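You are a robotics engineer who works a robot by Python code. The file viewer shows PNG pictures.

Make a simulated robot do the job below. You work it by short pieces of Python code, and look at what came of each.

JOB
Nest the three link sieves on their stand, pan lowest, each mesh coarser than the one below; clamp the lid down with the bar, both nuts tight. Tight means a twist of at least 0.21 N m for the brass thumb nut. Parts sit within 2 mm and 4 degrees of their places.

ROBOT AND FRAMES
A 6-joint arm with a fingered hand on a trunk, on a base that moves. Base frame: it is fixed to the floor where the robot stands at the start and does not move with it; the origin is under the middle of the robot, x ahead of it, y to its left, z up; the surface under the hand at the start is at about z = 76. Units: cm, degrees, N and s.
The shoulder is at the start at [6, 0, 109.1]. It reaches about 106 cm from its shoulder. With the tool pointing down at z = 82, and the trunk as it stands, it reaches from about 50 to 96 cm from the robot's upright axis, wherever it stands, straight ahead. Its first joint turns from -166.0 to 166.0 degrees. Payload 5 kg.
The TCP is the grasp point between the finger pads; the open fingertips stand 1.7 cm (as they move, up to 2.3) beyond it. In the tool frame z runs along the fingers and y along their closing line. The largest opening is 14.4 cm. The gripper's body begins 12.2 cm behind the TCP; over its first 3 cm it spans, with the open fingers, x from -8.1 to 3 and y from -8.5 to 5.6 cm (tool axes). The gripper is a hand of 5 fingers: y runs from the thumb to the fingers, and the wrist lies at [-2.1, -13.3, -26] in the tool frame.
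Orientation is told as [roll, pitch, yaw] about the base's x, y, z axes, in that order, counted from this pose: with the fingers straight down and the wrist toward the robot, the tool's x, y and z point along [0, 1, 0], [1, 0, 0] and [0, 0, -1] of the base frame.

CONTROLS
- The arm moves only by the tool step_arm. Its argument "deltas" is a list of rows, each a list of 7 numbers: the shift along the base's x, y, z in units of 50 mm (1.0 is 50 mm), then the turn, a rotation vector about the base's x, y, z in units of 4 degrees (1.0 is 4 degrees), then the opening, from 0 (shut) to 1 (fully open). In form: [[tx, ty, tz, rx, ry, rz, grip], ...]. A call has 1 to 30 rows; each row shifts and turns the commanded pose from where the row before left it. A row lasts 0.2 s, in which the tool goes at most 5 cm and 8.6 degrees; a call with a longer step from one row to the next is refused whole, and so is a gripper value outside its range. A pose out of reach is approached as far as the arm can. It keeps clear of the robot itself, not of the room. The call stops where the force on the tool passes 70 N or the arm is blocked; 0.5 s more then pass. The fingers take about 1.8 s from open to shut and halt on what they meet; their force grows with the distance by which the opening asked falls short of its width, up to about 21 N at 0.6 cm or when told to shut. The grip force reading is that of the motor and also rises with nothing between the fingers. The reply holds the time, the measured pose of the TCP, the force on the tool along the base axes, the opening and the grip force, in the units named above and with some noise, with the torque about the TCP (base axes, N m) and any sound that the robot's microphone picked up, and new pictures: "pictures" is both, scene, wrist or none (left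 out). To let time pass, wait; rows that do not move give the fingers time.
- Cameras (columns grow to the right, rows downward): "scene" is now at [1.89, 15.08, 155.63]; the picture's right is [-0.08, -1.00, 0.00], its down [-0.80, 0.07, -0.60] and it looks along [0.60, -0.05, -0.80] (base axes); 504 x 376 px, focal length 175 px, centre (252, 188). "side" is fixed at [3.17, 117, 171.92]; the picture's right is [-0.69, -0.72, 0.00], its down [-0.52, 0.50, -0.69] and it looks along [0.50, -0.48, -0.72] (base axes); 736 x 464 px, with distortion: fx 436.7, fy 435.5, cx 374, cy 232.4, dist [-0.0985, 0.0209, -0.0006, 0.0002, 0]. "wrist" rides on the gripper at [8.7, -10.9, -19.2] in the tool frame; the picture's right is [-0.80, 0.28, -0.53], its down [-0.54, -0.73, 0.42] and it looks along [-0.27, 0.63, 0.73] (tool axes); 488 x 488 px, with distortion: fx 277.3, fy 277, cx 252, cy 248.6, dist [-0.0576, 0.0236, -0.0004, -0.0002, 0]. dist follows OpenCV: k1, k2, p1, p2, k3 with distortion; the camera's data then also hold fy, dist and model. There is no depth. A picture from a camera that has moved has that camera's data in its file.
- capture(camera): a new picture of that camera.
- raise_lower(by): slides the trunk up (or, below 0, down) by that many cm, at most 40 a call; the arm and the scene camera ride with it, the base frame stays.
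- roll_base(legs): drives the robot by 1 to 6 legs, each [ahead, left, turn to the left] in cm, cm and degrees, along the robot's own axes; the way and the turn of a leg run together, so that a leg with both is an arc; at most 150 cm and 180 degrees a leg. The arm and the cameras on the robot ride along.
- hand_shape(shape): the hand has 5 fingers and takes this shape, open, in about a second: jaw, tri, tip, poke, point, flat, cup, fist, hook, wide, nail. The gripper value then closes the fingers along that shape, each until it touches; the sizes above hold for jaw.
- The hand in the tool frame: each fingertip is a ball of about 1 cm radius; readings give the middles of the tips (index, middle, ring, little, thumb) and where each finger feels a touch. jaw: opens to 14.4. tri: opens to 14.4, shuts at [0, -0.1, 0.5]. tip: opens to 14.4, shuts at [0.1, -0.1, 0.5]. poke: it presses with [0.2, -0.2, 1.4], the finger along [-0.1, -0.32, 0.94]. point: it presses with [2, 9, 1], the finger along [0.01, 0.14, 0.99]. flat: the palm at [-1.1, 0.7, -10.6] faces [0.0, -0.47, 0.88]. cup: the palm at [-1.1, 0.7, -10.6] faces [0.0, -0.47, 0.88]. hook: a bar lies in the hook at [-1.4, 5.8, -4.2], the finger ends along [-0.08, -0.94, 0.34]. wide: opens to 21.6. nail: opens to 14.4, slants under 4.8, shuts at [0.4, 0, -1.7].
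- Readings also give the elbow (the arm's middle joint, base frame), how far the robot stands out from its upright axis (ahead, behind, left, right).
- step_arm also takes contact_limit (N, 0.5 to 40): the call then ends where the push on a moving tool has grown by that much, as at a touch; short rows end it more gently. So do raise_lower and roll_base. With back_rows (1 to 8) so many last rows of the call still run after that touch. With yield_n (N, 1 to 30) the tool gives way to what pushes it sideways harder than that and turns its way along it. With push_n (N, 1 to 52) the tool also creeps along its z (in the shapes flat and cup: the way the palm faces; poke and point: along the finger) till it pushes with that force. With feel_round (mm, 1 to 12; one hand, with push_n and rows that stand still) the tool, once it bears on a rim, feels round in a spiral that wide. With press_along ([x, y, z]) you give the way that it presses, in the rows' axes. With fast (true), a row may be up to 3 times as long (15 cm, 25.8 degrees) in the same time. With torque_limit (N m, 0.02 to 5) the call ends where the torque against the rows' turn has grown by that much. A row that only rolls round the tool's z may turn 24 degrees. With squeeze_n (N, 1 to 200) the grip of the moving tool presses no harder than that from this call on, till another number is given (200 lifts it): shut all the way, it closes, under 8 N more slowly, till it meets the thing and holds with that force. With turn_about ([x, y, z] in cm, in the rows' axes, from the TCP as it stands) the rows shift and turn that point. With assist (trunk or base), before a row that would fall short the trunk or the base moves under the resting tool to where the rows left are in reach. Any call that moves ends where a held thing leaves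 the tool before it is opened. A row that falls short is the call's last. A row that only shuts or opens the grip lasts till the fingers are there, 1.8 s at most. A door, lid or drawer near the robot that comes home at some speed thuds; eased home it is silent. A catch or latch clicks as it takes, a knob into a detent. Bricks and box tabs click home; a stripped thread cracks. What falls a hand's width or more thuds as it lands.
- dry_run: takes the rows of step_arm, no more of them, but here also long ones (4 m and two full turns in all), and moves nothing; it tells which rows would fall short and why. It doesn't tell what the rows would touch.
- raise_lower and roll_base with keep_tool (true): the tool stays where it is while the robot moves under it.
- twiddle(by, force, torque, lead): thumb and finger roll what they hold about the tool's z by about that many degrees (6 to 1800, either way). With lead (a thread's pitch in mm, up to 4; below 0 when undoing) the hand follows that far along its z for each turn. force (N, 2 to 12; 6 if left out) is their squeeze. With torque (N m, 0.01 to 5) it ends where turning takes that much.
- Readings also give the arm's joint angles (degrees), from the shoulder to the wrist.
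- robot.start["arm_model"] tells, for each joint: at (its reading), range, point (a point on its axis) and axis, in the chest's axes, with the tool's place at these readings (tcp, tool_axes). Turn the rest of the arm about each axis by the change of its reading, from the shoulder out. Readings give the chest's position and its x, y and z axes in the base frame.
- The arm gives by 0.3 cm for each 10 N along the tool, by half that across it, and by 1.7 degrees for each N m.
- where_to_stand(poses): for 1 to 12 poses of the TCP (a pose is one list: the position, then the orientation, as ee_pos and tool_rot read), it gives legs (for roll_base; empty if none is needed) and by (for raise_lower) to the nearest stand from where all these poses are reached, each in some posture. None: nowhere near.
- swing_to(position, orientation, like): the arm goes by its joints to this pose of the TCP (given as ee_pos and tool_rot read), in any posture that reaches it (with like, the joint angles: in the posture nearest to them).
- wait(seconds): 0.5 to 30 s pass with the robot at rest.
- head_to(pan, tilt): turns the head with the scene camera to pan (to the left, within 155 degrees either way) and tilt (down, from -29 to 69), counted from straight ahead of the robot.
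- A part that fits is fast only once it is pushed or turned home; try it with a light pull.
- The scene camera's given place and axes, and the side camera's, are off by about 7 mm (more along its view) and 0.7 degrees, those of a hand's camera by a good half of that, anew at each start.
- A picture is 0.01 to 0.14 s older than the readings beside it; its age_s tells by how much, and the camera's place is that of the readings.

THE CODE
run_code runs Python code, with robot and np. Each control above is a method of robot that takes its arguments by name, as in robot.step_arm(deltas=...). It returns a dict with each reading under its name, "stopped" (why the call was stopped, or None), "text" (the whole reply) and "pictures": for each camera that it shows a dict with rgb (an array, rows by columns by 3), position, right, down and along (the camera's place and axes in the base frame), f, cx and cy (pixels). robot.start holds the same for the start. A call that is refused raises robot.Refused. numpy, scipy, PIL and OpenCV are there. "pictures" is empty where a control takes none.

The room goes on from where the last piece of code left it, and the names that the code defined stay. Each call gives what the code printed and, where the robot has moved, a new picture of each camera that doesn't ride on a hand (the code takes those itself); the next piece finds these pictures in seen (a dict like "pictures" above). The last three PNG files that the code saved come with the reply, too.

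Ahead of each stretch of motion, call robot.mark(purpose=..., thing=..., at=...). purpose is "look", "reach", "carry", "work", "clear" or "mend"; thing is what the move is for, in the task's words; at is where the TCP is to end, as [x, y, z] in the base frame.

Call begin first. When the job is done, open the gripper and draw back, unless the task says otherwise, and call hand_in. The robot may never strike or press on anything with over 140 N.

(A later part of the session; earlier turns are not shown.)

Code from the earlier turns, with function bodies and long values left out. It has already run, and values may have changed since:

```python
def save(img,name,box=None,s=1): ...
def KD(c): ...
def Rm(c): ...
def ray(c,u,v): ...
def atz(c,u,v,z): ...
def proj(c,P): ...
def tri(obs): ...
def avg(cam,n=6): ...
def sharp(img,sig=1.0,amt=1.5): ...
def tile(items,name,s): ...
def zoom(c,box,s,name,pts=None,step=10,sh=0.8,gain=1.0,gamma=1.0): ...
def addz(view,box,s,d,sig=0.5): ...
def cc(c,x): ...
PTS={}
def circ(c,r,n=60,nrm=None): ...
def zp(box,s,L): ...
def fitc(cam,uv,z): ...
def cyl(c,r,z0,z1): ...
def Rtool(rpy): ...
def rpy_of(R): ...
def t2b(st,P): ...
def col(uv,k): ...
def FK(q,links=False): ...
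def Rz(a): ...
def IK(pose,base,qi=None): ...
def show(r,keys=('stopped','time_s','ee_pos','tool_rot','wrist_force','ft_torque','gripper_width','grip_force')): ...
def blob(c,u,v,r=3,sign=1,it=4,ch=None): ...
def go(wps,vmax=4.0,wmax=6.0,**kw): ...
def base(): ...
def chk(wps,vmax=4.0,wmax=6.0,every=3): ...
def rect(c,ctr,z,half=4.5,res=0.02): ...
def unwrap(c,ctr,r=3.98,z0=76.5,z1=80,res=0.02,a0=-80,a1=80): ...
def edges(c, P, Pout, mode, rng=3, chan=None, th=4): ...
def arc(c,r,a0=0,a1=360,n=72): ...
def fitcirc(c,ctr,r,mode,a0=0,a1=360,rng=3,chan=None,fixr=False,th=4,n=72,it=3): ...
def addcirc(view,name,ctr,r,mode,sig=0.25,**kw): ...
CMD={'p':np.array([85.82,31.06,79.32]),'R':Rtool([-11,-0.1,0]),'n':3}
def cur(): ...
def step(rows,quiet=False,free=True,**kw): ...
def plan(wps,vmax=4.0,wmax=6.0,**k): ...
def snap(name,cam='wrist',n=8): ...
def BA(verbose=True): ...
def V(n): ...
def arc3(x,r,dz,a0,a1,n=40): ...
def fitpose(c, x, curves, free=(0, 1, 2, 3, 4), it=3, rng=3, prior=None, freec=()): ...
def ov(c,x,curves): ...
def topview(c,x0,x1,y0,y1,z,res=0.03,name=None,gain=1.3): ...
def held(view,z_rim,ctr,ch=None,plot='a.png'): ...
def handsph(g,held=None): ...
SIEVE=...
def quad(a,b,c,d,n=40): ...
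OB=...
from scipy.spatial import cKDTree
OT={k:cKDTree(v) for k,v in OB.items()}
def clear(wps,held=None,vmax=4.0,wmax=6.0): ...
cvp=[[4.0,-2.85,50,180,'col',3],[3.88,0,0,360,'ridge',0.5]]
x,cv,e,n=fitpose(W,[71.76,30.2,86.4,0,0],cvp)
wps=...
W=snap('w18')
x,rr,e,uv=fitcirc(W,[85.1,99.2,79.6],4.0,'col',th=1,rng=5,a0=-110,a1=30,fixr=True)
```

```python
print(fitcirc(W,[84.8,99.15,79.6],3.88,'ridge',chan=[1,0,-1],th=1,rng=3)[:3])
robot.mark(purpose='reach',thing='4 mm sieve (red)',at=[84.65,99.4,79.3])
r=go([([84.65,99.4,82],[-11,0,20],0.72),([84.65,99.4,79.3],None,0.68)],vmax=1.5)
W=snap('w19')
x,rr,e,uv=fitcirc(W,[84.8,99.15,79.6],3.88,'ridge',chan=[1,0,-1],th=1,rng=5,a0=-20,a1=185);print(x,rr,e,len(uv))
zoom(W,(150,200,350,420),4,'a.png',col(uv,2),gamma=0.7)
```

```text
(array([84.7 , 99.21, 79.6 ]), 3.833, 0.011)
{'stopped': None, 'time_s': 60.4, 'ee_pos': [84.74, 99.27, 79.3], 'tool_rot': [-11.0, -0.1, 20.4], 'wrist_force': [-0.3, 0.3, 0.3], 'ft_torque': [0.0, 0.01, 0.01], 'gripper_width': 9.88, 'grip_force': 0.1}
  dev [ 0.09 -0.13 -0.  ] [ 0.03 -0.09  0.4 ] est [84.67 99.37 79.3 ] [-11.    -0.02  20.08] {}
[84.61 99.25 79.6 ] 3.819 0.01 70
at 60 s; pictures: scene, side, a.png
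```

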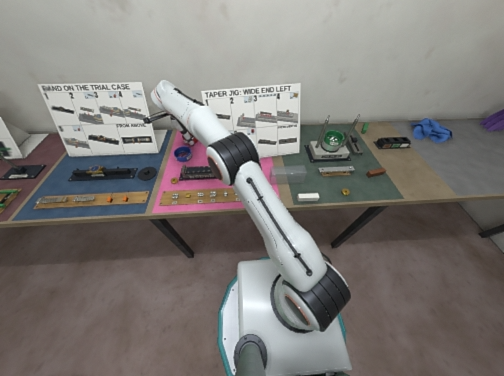

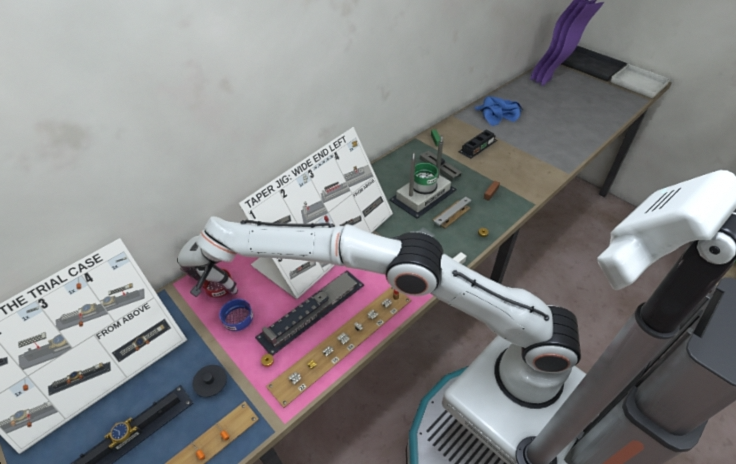

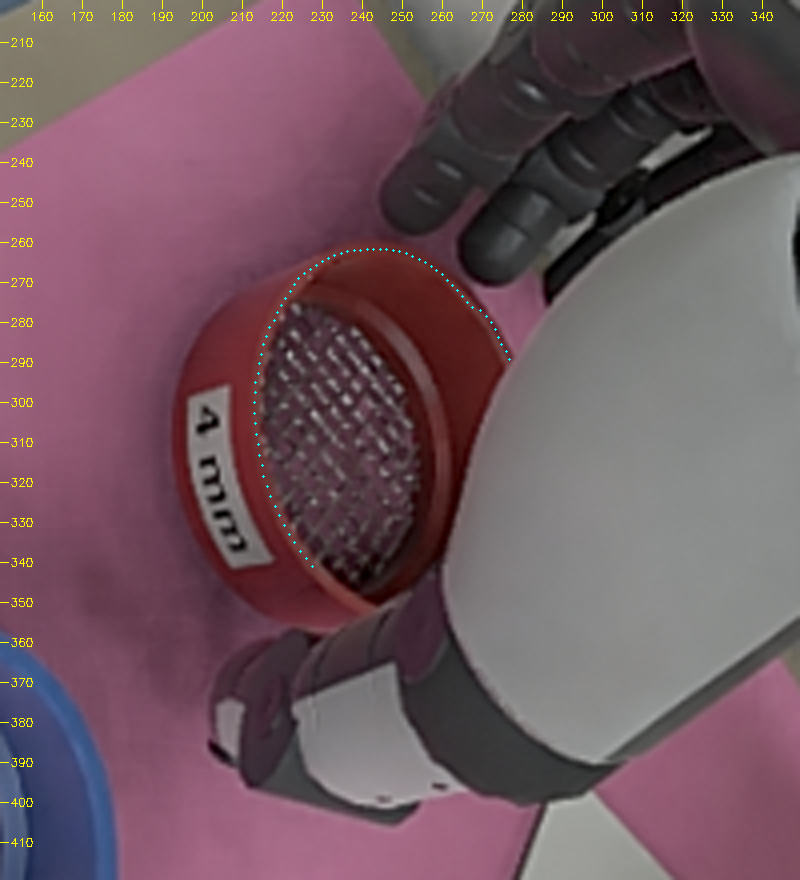

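```python
r=step([[-0.012,0.008,0,0,0,0,0.58],[0,0,0,0,0,0,0.45],[0,0,0,0,0,0,0.45]],squeeze_n=14)
W=snap('w20');zg=CMD['p'][2]
wps=[([84.3,99.5,85],[-11,0,20]),([78,99.5,96.5],[-11,0,20]),([67.5,93,102],[-11,0,17]),([63,70,103.5],[-11,0,9]),([66,46,104],[-11,0,2]),([70.6,33,102.6],[-11,0,0]),[71.5,30.7,99.3],[71.55,30.6,92]]
clear(wps,SIEVE)
if r['grip_force']>9 and 6.8<r['gripper_width']<7.5:
    robot.mark(purpose='carry',thing='4 mm sieve (red)',at=[71.55,30.55,88.9])
    print(len(plan(wps,4.4)[0]))
    r=go(wps,vmax=4.4)
    W=snap('w21');S=snap('s21','side')
    x=held('w21',CMD['p'][2]+0.2,[71.75,30.2])
    print('ring',fitcirc(W,[71.7,30.25,79.9],4.32,'up',a0=40,a1=190,fixr=True)[:3])
    print('green wall',fitcirc(W,[71.7,30.25,83.55],4.0,'col',a0=50,a1=175,fixr=True,th=1)[:3])
    print('green rim',fitcirc(W,[71.7,30.25,86.35],3.86,'ridge',a0=60,a1=175,fixr=True,th=.5)[:3])
```

```text
{'stopped': None, 'time_s': 62.5, 'ee_pos': [84.67, 99.19, 79.34], 'tool_rot': [-11.0, -0.1, 20.4], 'wrist_force': [-0.6, -0.3, 0.3], 'ft_torque': [0.01, -0.07, 0.04], 'gripper_width': 7.02, 'grip_force': 13.5}
  dev [ 0.06 -0.22  0.04] [ 0.03 -0.08  0.32] est [84.62 99.37 79.31] [-11.    -0.04  20.14] {'mean force': [0.14, -0.22, -0.12], 'touch': [[0.68, 3.92, 0.58], [-1.48, 3.91, 0.61], None, None, [0.0, -3.79, 0.4]]}
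taper 5.3 [73.  97.7 99.7] [-6.1  4.3 -2. ]
wall 3.8 [84.6 99.4 79.3] [-6.3  6.3 -6. ]
postL 1.5 [71.6 30.6 92. ] [ 3.1  0.  -0.2]
postR 1.8 [71.6 30.6 92. ] [-3.1  0.   3.2]
27
{'stopped': None, 'time_s': 69.0, 'ee_pos': [71.66, 30.61, 92.09], 'tool_rot': [-10.9, -0.2, -0.1], 'wrist_force': [0.4, -0.2, -0.8], 'ft_torque': [0.02, 0.0, 0.0], 'gripper_width': 7.02, 'grip_force': 13.7}
  dev [0.11 0.01 0.09] [ 0.1 -0.2 -0.1] est [71.57 30.6  92.02] [-10.98  -0.04  -0.02] {'touch': [[0.66, 3.86, 0.56], [-1.51, 4.06, 0.62], None, None, [-0.04, -3.82, 0.44]]}
held fixed z [71.74 30.38 92.22  0.    0.  ] 0.012 [11, 22]
held free [71.79 30.39 92.19 -0.61  0.91] 0.011 [11, 23, 16]
ring (array([71.76, 30.22, 79.9 ]), 4.32, 0.01)
green wall (array([71.69, 30.35, 83.55]), 4.0, 0.009)
green rim (array([71.62, 30.35, 86.35]), 3.86, 0.023)
at 69 s; pictures: scene, side, a.png
```

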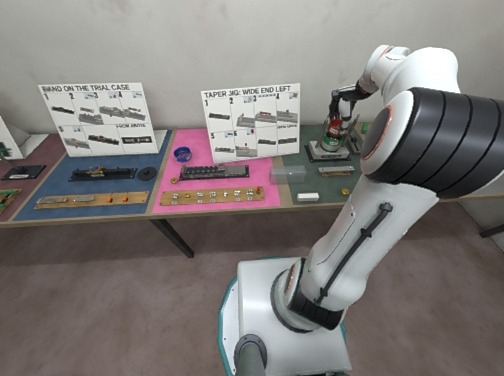

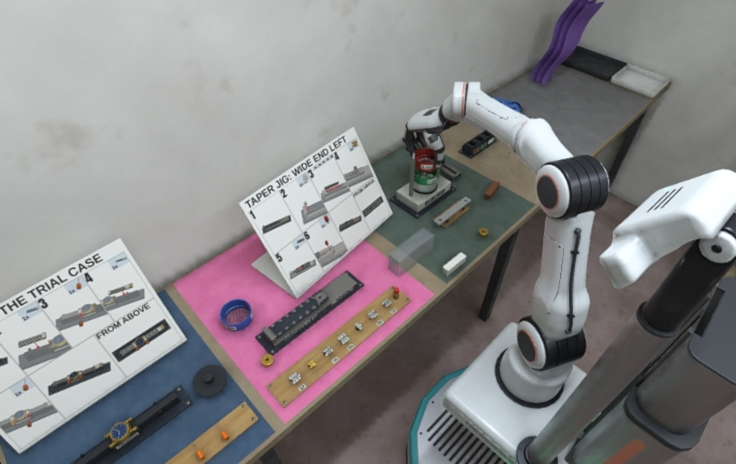

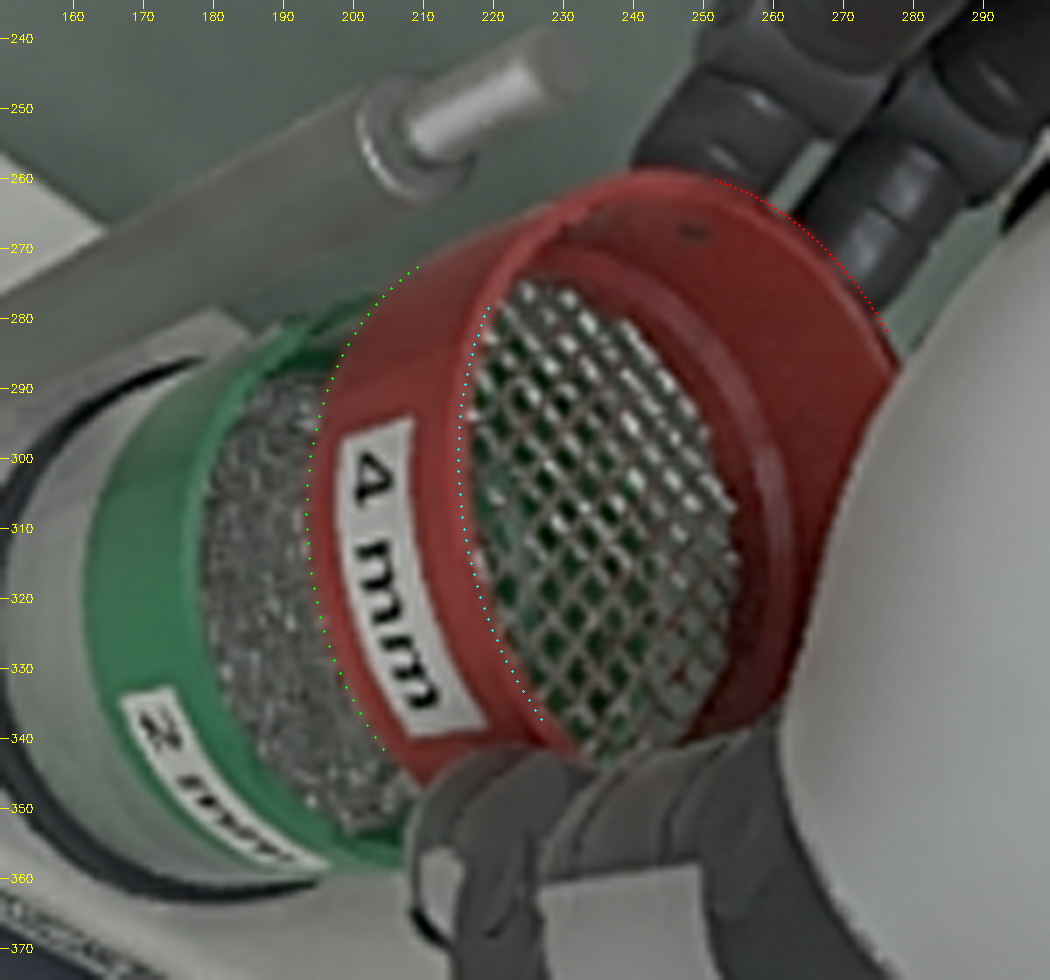

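```python
robot.mark(purpose='carry',thing='4 mm sieve (red)',at=[71.56,30.52,88.9])
r=go([([71.56,30.52,90.6],[-11,0,0]),[71.56,30.52,88.45]],vmax=0.45,contact_limit=5)
W=snap('w22')
zoom(W,(140,220,300,390),6,'a.png',gamma=0.7)
```

```text
{'stopped': "stopped in row 10: the force on the tool changed by as much as was asked; the commanded pose now lies on the row's line, as far along as the tool got", 'time_s': 71.6, 'ee_pos': [71.63, 30.65, 88.86], 'tool_rot': [-10.8, -0.3, -0.1], 'wrist_force': [0.1, 1.0, 1.4], 'ft_torque': [0.0, -0.01, -0.03], 'gripper_width': 7.01, 'grip_force': 13.2}
  dev [0.07 0.13 0.41] [ 0.2 -0.3 -0.1] est [71.63 30.65 88.86] [-10.8  -0.3  -0.1] {'touch': [[0.76, 3.85, 0.59], [-1.58, 4.03, 0.6], None, None, [-0.11, -3.83, 0.38]]}
at 72 s; pictures: scene, side, a.png
```

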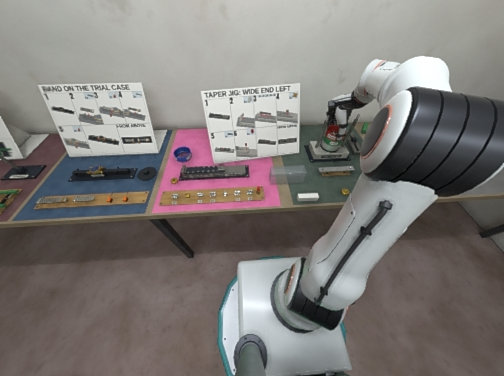

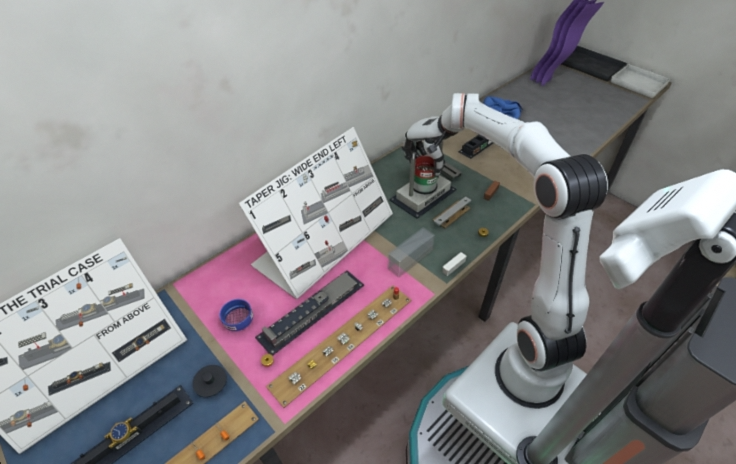

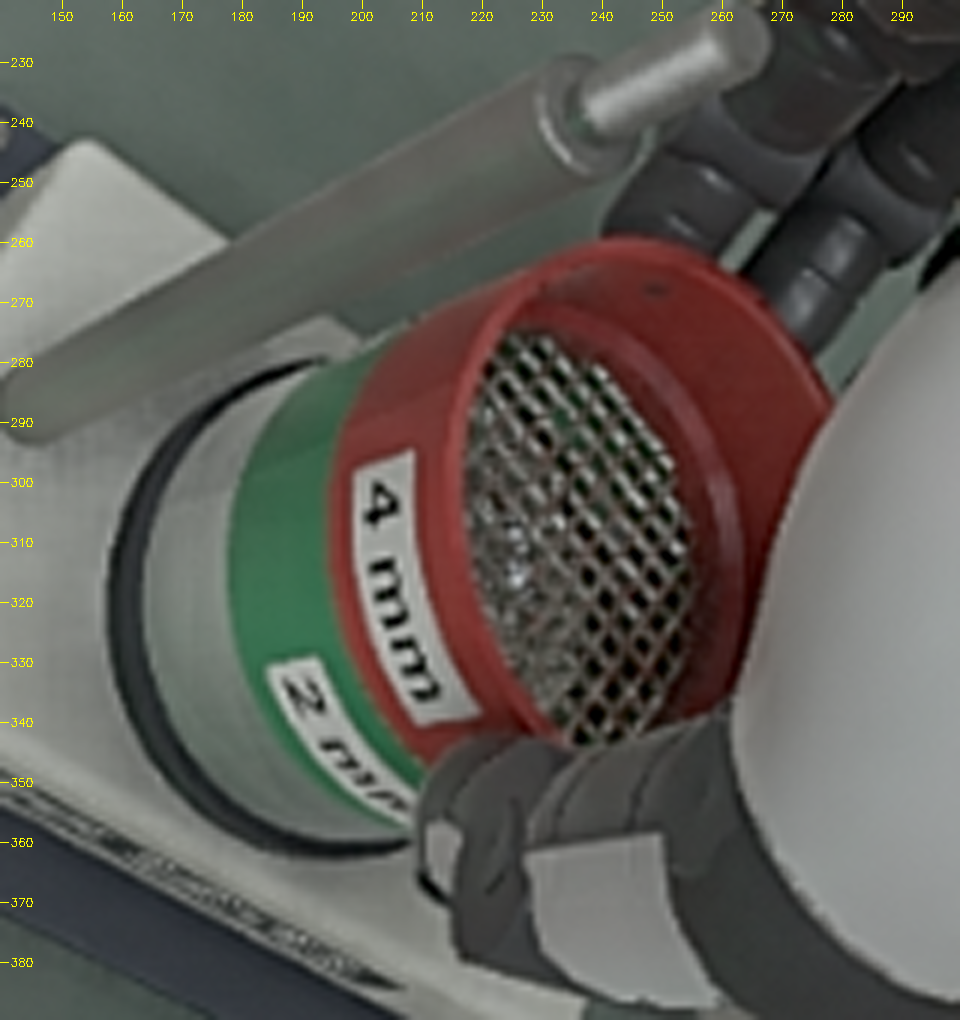

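```python
robot.mark(purpose='clear',thing='4 mm sieve (red)',at=[71.2,30.8,97])
r=step([[0,0,0,0,0,0,0.56],[0,0,0,0,0,0,0.64],[0,0,0,0,0,0,0.70],[0,0,0,0,0,0,0.70]],quiet=True)
r=go([([71.4,30.6,95.5],[-11,0,0],0.72)],vmax=2.8)
W=snap('w23')
print('ring',fitcirc(W,[71.7,30.25,79.9],4.32,'up',a0=40,a1=190,fixr=True)[:3])
x,cv,e,n=fitpose(W,[71.76,30.2,89.15,0,0],cvp);print(x,e,n)
zoom(W,(110,230,270,400),5,'a.png',ov(W,x,cv),gamma=0.7)
robot.mark(purpose='reach',thing='7 mm sieve (blue)',at=[72.1,101.2,79.3])
wps=[([70,33,100.5],[-11,0,0]),([65,50,102.5],[-11,0,3]),([63.5,74,100],[-11,0,7]),([67.5,96,93],[-11,0,10]),([72.1,101.2,85],[-11,0,10])]
clear(wps)
r=go(wps,vmax=4.3)
W=snap('w24')
x,rr,e,uv=fitcirc(W,[72.3,100.9,79.6],3.85,'ridge',chan=[-1,0,1],th=1,rng=5);print(x,rr,e,len(uv))
save(W['rgb'],'b.png',None,2.3)
```

```text
{'stopped': None, 'time_s': 75.4, 'ee_pos': [71.38, 30.34, 95.58], 'tool_rot': [-11.2, 0.4, 0.1], 'wrist_force': [-0.2, 0.4, -0.3], 'ft_torque': [0.0, 0.03, -0.01], 'gripper_width': 10.32, 'grip_force': 0.1}
  dev [-0.02 -0.26  0.08] [-0.2  0.4  0.1] est [71.39 30.51 95.53] [-11.07   0.13   0.03] {}
ring (array([71.84, 30.26, 79.9 ]), 4.32, 0.011)
[71.78 30.39 89.2   0.59  0.81] 0.017 [26, 85]
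taper 3.5 [66.7 93.9 94.3] [-6.1  6.3 -2. ]
postL 4.3 [ 68.7  36.1 101.4] [0.9 6.3 0.5]
postR 5.0 [71.4 30.5 95.5] [-6.1  6.3 -2. ]
{'stopped': None, 'time_s': 80.9, 'ee_pos': [72.08, 101.12, 85.0], 'tool_rot': [-11.2, 0.3, 10.2], 'wrist_force': [0.1, 0.4, -0.6], 'ft_torque': [-0.01, 0.0, -0.01], 'gripper_width': 10.32, 'grip_force': 0.1}
  dev [-0.02 -0.08  0.  ] [-0.25  0.26  0.2 ] est [ 72.09 101.18  85.  ] [-11.05   0.07  10.05] {}
[ 72.2  100.76  79.6 ] 3.844 0.001 72
at 81 s; pictures: scene, side, a.png, b.png
```

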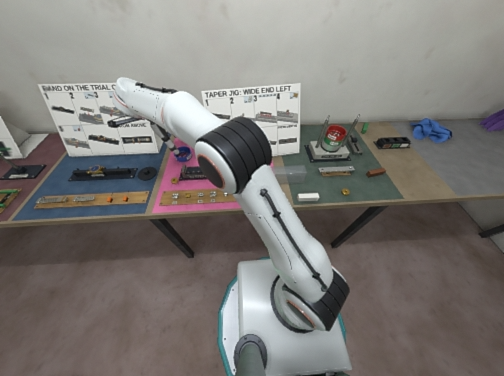

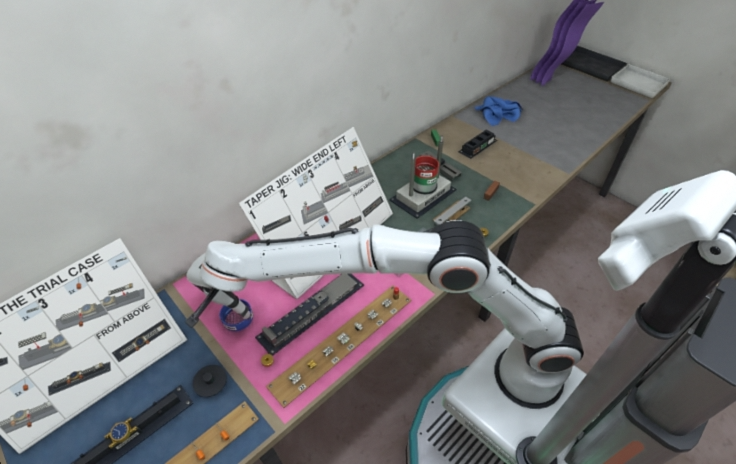

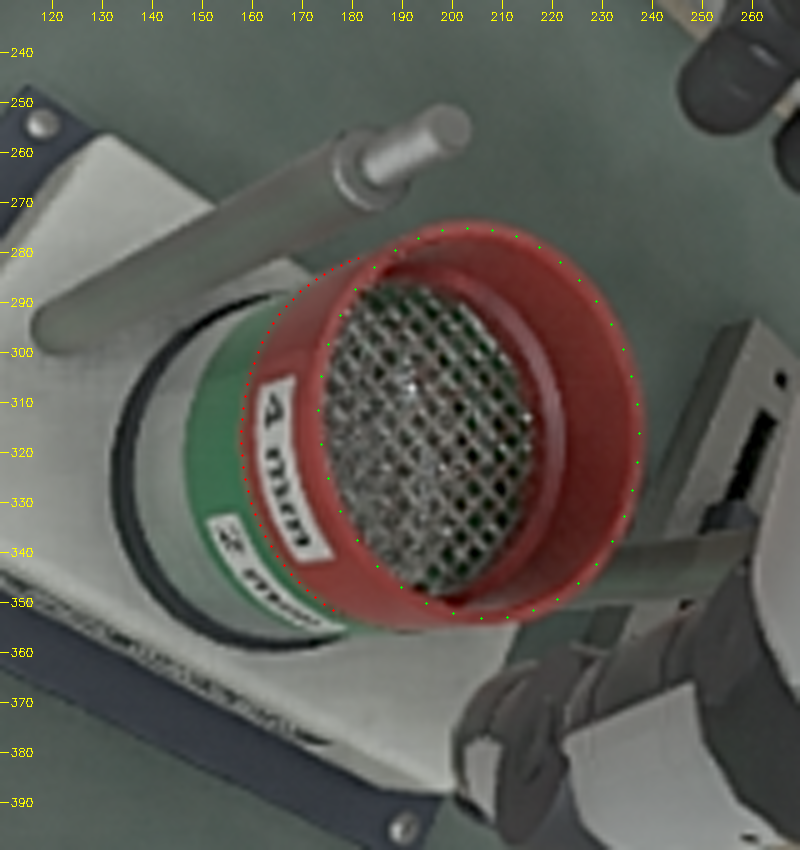

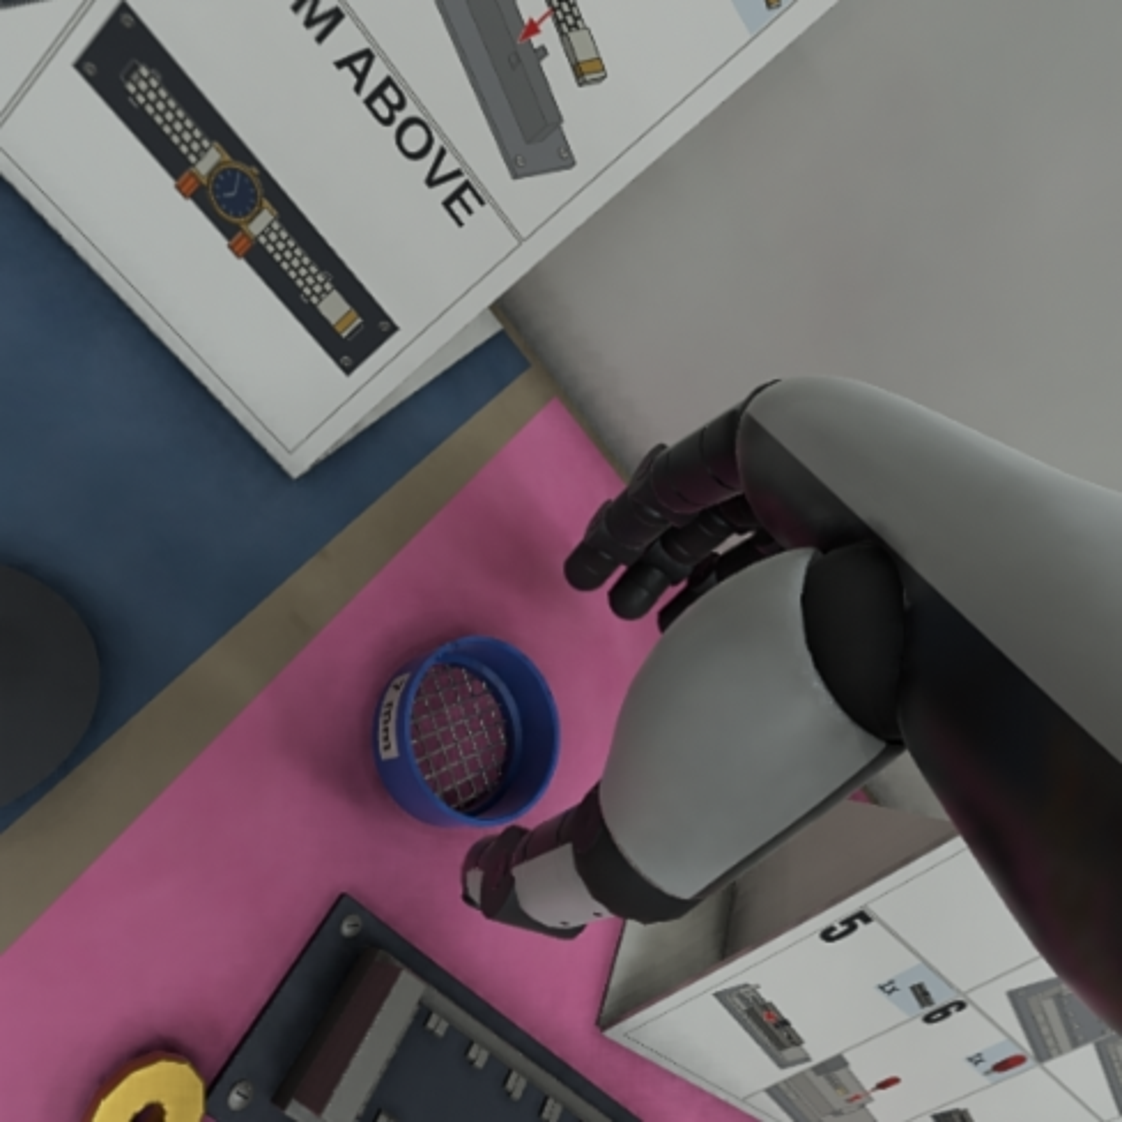

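```python
robot.mark(purpose='reach',thing='7 mm sieve (blue)',at=[72.05,101.05,79.3])
r=go([([72.05,101.05,82],[-11,0,10],0.72),([72.05,101.05,79.3],None,0.68)],vmax=1.5)
W=snap('w25')
x,rr,e,uv=fitcirc(W,[72.2,100.76,79.6],3.85,'ridge',chan=[-1,0,1],th=1,rng=5,a0=-30,a1=175);print(x,rr,e,len(uv))
zoom(W,(150,200,350,420),4,'b.png',col(uv,2),gamma=0.7)
if np.hypot(x[0]-72.2,x[1]-100.76)<0.35 and e<0.03 and len(uv)>55 and abs(rr-3.83)<0.1:
    r=step([[0,0,0,0,0,0,0.45]]*2,squeeze_n=14)
    W=snap('w26')
    wps=[([71.5,101,85],[-11,0,10]),([66,96,94],[-11,0,10]),([62.5,74,101],[-11,0,7]),([66,47,104],[-11,0,2]),([70.6,33,102.6],[-11,0,0]),[71.5,30.7,99.5],[71.55,30.55,94.8]]
    clear(wps,SIEVE)
    if r['grip_force']>9 and 6.8<r['gripper_width']<7.5:
        robot.mark(purpose='carry',thing='7 mm sieve (blue)',at=[71.55,30.55,91.7])
        r=go(wps,vmax=4.4)
        W=snap('w27');S=snap('s27','side')
        x=held('w27',CMD['p'][2]+0.2,[71.75,30.2])
        print('ring',fitcirc(W,[71.7,30.25,79.9],4.32,'up',a0=40,a1=190,fixr=True)[:3])
        print('green wall',fitcirc(W,[71.7,30.25,83.55],4.0,'col',a0=50,a1=175,fixr=True,th=1)[:3])
        print('red wall',fitcirc(W,[71.7,30.25,86.35],4.0,'col',a0=50,a1=175,fixr=True,th=1)[:3])
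        print('red rim',fitcirc(W,[71.7,30.25,89.15],3.86,'ridge',a0=60,a1=175,fixr=True,th=.5)[:3])
```

```text
{'stopped': None, 'time_s': 82.6, 'ee_pos': [72.08, 101.04, 79.3], 'tool_rot': [-11.2, 0.3, 10.2], 'wrist_force': [0.1, 0.7, 0.2], 'ft_torque': [0.02, 0.0, 0.02], 'gripper_width': 9.8, 'grip_force': 0.1}
  dev [ 0.03 -0.01  0.  ] [-0.25  0.26  0.2 ] est [ 72.06 101.05  79.3 ] [-11.04   0.06  10.04] {}
[ 72.04 100.96  79.6 ] 3.795 0.008 70
{'stopped': None, 'time_s': 83.9, 'ee_pos': [72.11, 100.99, 79.31], 'tool_rot': [-11.1, 0.2, 10.2], 'wrist_force': [-0.2, -0.5, 0.5], 'ft_torque': [0.03, -0.02, 0.01], 'gripper_width': 6.92, 'grip_force': 13.5}
  dev [ 0.05 -0.06  0.01] [-0.08  0.13  0.16] est [ 72.07 101.04  79.3 ] [-11.05   0.09  10.07] {'mean force': [0.08, -0.03, 0.0], 'touch': [[0.7, 3.8, 0.57], [-1.51, 3.84, 0.58], None, None, [-0.14, -3.84, 0.55]]}
taper 6.1 [67.4 98.  92. ] [-6.1  4.3 -2. ]
postL 1.5 [71.5 30.6 96.2] [3.5 0.  2. ]
postR 1.7 [71.5 30.6 96.2] [-3.1  0.   3.2]
{'stopped': None, 'time_s': 89.9, 'ee_pos': [71.49, 30.53, 94.92], 'tool_rot': [-11.2, -0.1, -0.1], 'wrist_force': [-0.2, -0.7, -0.8], 'ft_torque': [0.0, 0.03, -0.04], 'gripper_width': 6.88, 'grip_force': 13.9}
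  dev [-0.06 -0.02  0.12] [-0.2 -0.1 -0.1] est [71.54 30.55 94.82] [-11.04  -0.02  -0.02] {'touch': [[0.66, 3.69, 0.64], [-1.55, 3.86, 0.61], None, None, [-0.08, -3.88, 0.36]]}
held fixed z [71.4  30.08 95.02  0.    0.  ] 0.041 [7, 15]
held free [71.39 30.29 95.21 -2.22  2.13] 0.024 [8, 15, 17]
ring (array([71.79, 30.34, 79.9 ]), 4.32, 0.011)
green wall (array([71.86, 30.48, 83.55]), 4.0, 0.056)
red wall (array([72.02, 30.35, 86.35]), 4.0, 0.042)
red rim (array([71.9 , 30.48, 89.15]), 3.86, 0.056)
at 90 s; pictures: scene, side, b.png, a.png
```

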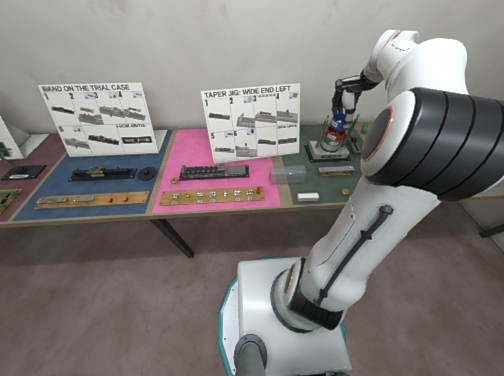

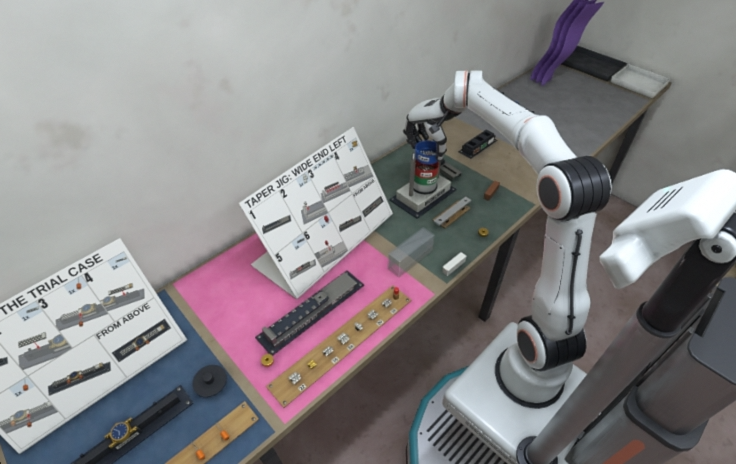

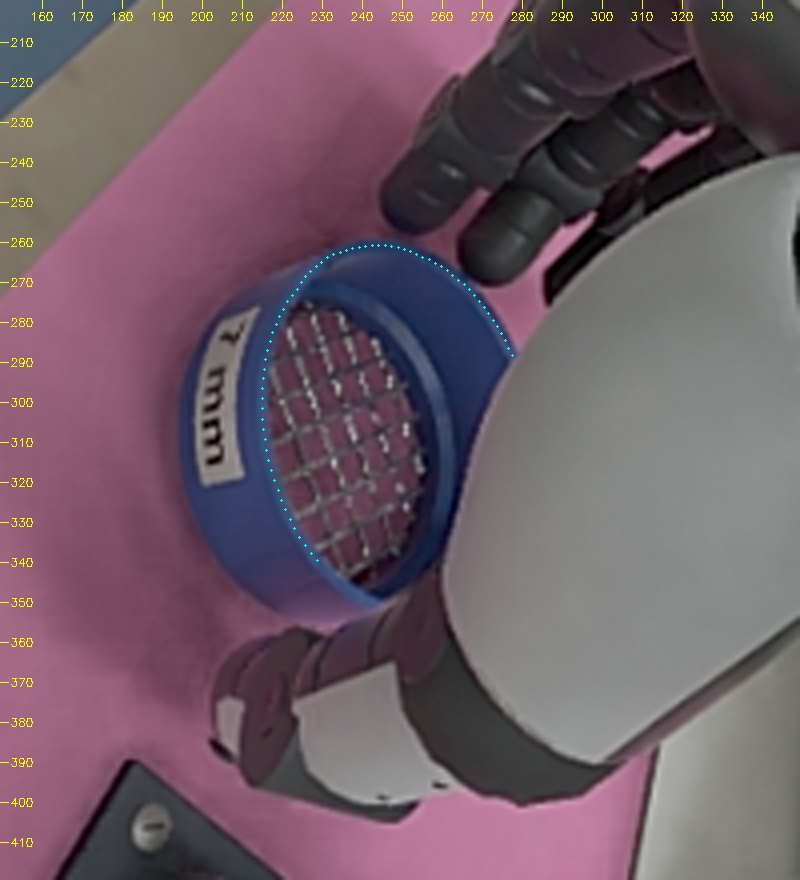

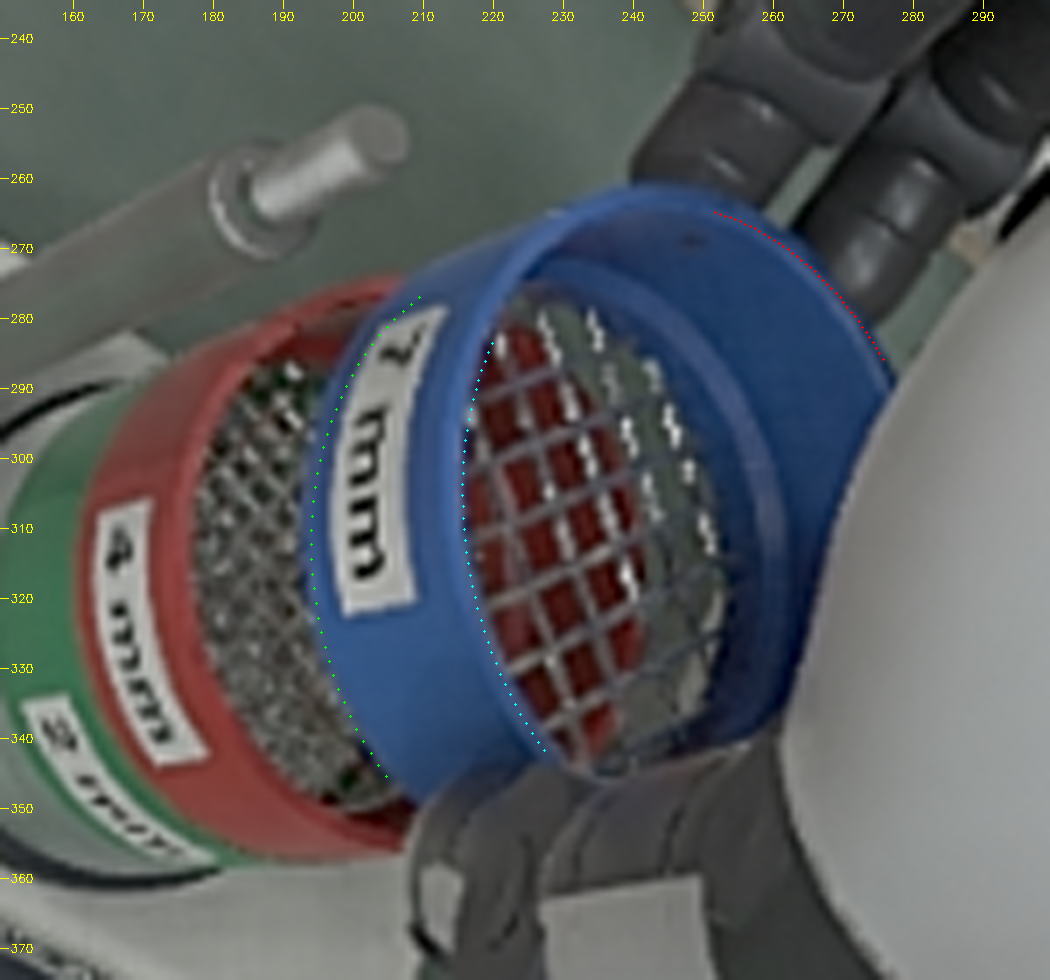

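```python
_edges=edges
def edges(c,P,Pout,mode,rng=3,chan=None,th=4):
    if isinstance(mode,tuple): mode,chan=mode
    return _edges(c,P,Pout,mode,rng,chan,th)
W=V('w27');B=('down',[-.5,-.5,1]);Rd=('down',[1,-.5,-.5]);Gn=('down',[-.5,1,-.5])
cvb=[[4.0,0,-25,30,B,2],[4.0,-2.85,65,160,B,2]]
x,_,e,n=fitpose(W,[71.65,30.4,95.02,0,0],cvb,free=(0,1),rng=4);print('blue',x,e,n)
y,_,e,n=fitpose(W,x,cvb,free=(0,1,2),rng=3);print('blue',y,e,n)
xr,_,e,n=fitpose(W,[71.7,30.4,89.15,0,0],[[4.0,-2.85,65,180,Rd,2]],free=(0,1),rng=4);print('red',xr,e,n)
xg,_,e,n=fitpose(W,[71.7,30.4,86.35,0,0],[[4.0,-2.85,65,150,Gn,1]],free=(0,1),rng=4);print('green',xg,e,n)
# same measure on the red sieve when it was held, for comparison
cvr=[[4.0,0,-25,30,Rd,2],[4.0,-2.85,65,160,Rd,2]]
print('red held',fitpose(V('w21'),[71.7,30.4,92.22,0,0],cvr,free=(0,1),rng=4)[::2],fitpose(V('w21'),[71.7,30.4,86.35,0,0],[[4.0,-2.85,65,150,Gn,1]],free=(0,1),rng=4)[::2])
zoom(W,(140,235,300,375),7,'a.png',ov(W,x,cvb)+ov(W,xr,[[4.0,-2.85,65,180]]),gamma=0.7)
```

```text
blue [71.56 30.33 95.02  0.    0.  ] 0.018 [13, 23]
blue [71.5  30.37 95.12  0.    0.  ] 0.01 [13, 23]
red [71.73 30.45 89.15  0.    0.  ] 0.011 [28]
green [71.73 30.42 86.35  0.    0.  ] 0.012 [21]
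red held (array([71.74, 30.39, 92.22,  0.  ,  0.  ]), 0.018) (array([71.7 , 30.31, 86.35,  0.  ,  0.  ]), 0.01)
at 90 s; pictures: a.png
```

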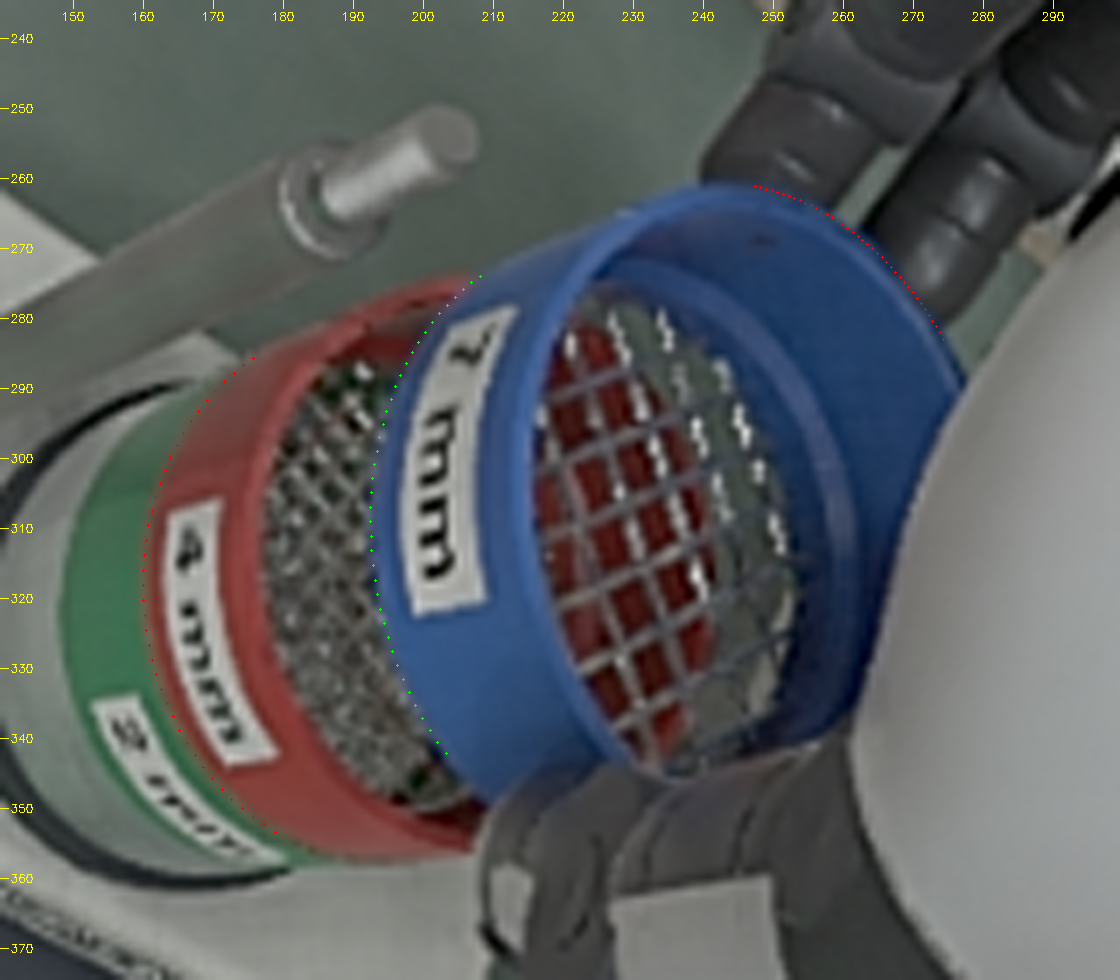

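```python
robot.mark(purpose='carry',thing='7 mm sieve (blue)',at=[71.73,30.58,91.7])
r=go([([71.73,30.58,93.4],[-11,0,0]),[71.73,30.58,91.25]],vmax=0.45,contact_limit=5)
W=snap('w28')
zoom(W,(130,220,300,390),6,'a.png',gamma=0.7)
```

```text
{'stopped': "stopped in row 10: the force on the tool changed by as much as was asked; the commanded pose now lies on the row's line, as far along as the tool got", 'time_s': 92.3, 'ee_pos': [71.61, 30.58, 92.19], 'tool_rot': [-11.1, 0.0, -0.1], 'wrist_force': [0.6, -0.4, 1.8], 'ft_torque': [0.07, 0.04, -0.01], 'gripper_width': 6.94, 'grip_force': 14.1}
  dev [-0.12  0.    0.94] [-0.1  0.  -0.1] est [71.61 30.58 92.19] [-11.1   0.   -0.1] {'touch': [[0.68, 3.7, 0.6], [-1.43, 3.73, 0.61], None, None, [-0.12, -3.93, 0.42]]}
at 92 s; pictures: scene, side, a.png
```

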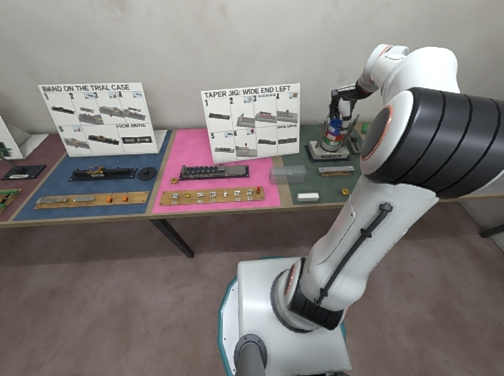

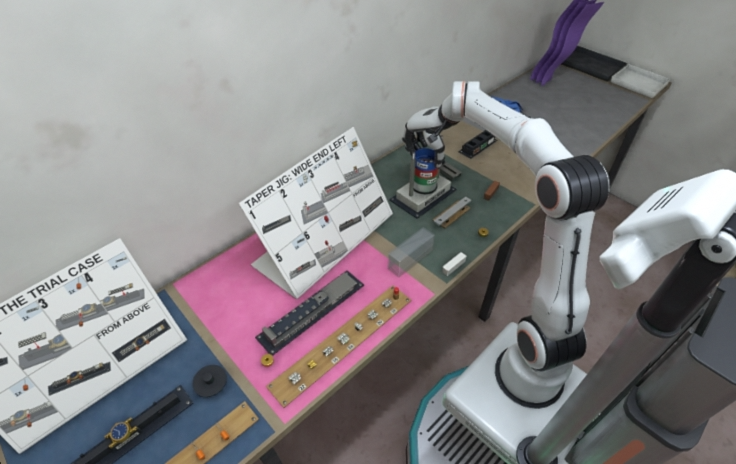

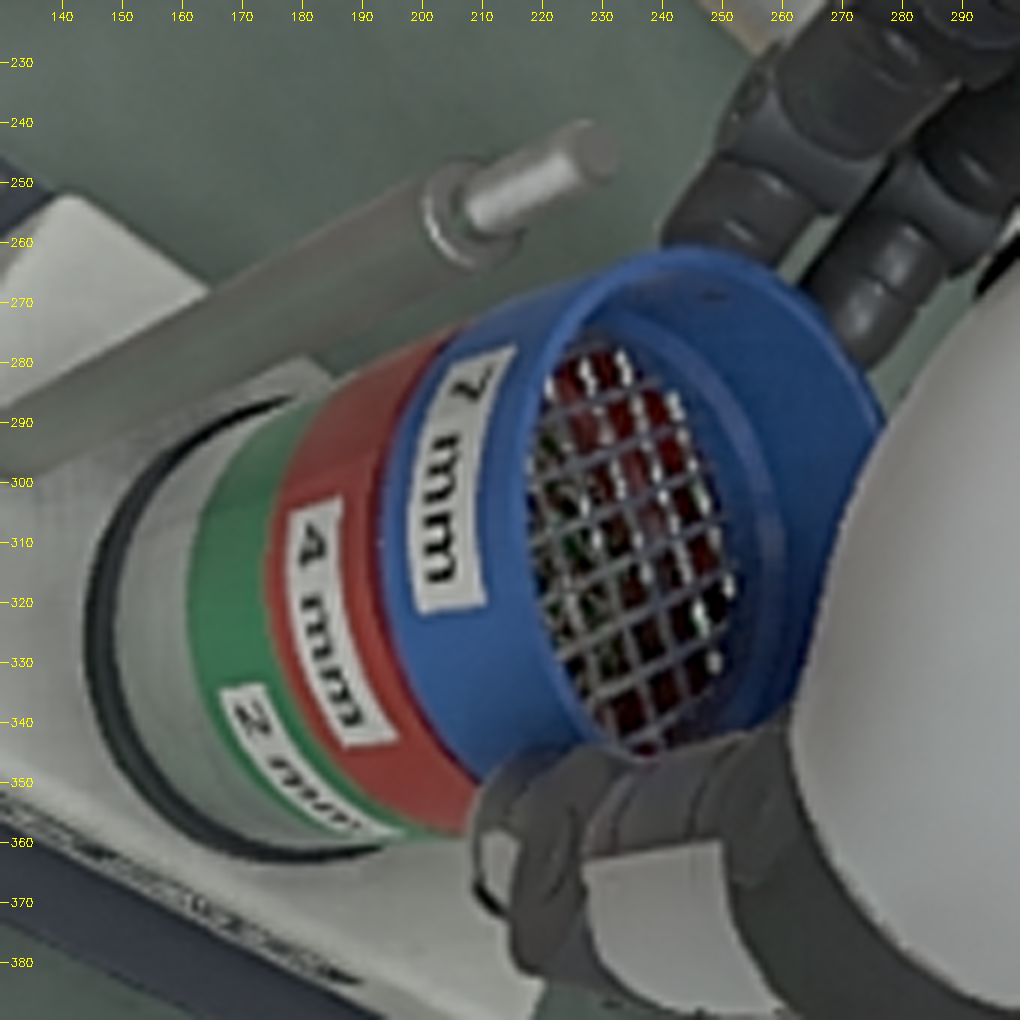

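```python
W=V('w28')
for z in (92.3,92.4,92.5):
    x,_,e,n=fitpose(W,[71.65,30.4,z,0,0],cvb,free=(0,1),rng=4);print('blue',x,e,n)
xr,_,e,n=fitpose(W,[71.7,30.4,89.15,0,0],[[4.0,-2.85,65,180,Rd,2]],free=(0,1),rng=4);print('red',xr,e,n)
xg,_,e,n=fitpose(W,[71.7,30.4,86.35,0,0],[[4.0,-2.85,65,150,Gn,1]],free=(0,1),rng=4);print('green',xg,e,n)
print('ring',fitcirc(W,[71.7,30.25,79.9],4.32,'up',a0=40,a1=190,fixr=True)[:3])
W2=V('w22');print('w22 red',fitpose(W2,[71.7,30.4,89.15,0,0],cvr,free=(0,1),rng=4)[::2],fitpose(W2,[71.7,30.4,86.35,0,0],[[4.0,-2.85,65,150,Gn,1]],free=(0,1),rng=4)[::2])
S=snap('s28','side',16);C=snap('sc28','scene',16)
zoom(S,(400,130,455,205),13,'a.png');zoom(C,(315,105,365,160),16,'b.png')
```

```text
blue [71.62 30.46 92.3   0.    0.  ] 0.019 [12, 23]
blue [71.56 30.49 92.4   0.    0.  ] 0.018 [10, 23]
blue [71.5  30.52 92.5   0.    0.  ] 0.019 [9, 23]
red [71.68 30.47 89.15  0.    0.  ] 0.009 [28]
green [71.66 30.38 86.35  0.    0.  ] 0.011 [21]
ring (array([71.74, 30.3 , 79.9 ]), 4.32, 0.01)
w22 red (array([71.69, 30.39, 89.15,  0.  ,  0.  ]), 0.01) (array([71.66, 30.37, 86.35,  0.  ,  0.  ]), 0.009)
at 92 s; pictures: a.png, b.png
```

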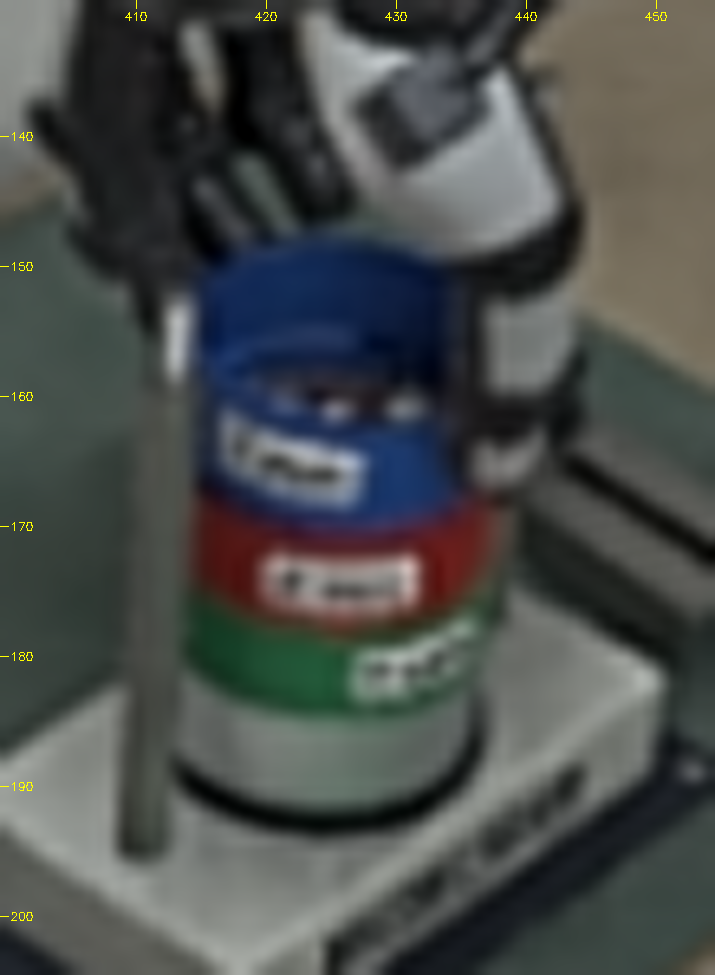

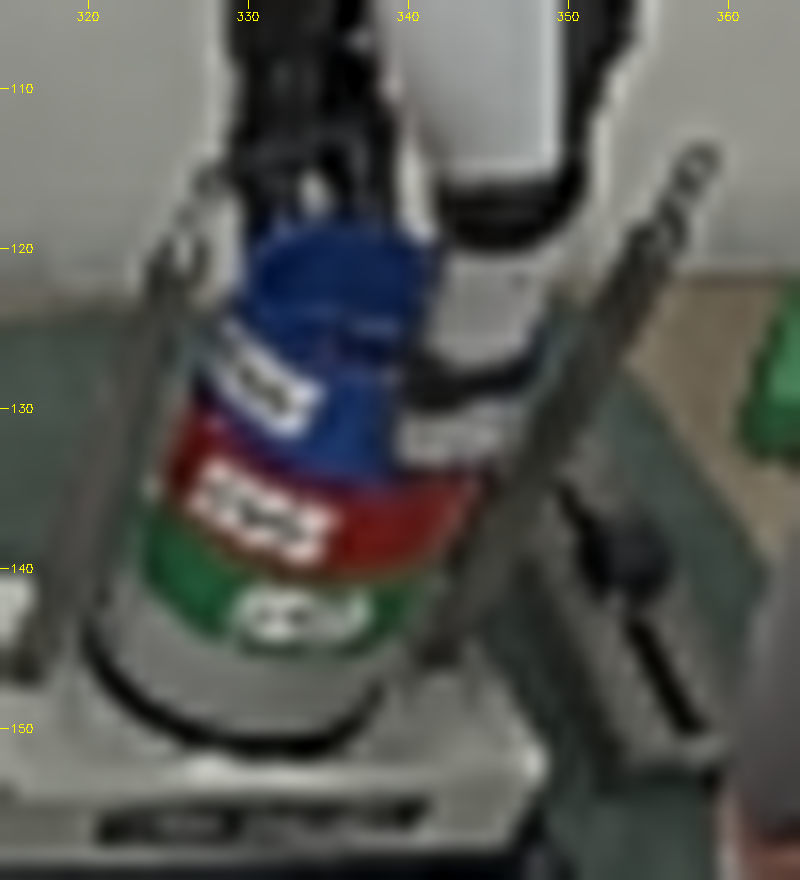

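```python
robot.mark(purpose='work',thing='7 mm sieve (blue)',at=[71.78,30.42,91.7])
r=step([[0.016,-0.016,0.01,0,0,0,0.45],[0.016,-0.016,0,0,0,0,0.45]]+[[0,0,-0.035,0,0,0,0.45]]*6,contact_limit=5,free=False)
W=snap('w29')
zoom(W,(130,220,300,390),6,'a.png',gamma=0.7)
```

```text
{'stopped': "stopped in row 7: the force on the tool changed by as much as was asked; the commanded pose now lies on the row's line, as far along as the tool got", 'time_s': 94.2, 'ee_pos': [71.82, 30.47, 91.8], 'tool_rot': [-11.3, 0.0, 0.0], 'wrist_force': [0.2, -0.1, 1.0], 'ft_torque': [-0.01, 0.04, -0.02], 'gripper_width': 6.95, 'grip_force': 13.8}
  dev [0.05 0.05 0.61] [-0.2  0.   0.1] est [71.82 30.47 91.8 ] [-11.3   0.    0. ] {'touch': [[0.56, 3.78, 0.63], [-1.53, 3.8, 0.5], None, None, [-0.2, -3.85, 0.43]]}
at 94 s; pictures: scene, side, a.png
```

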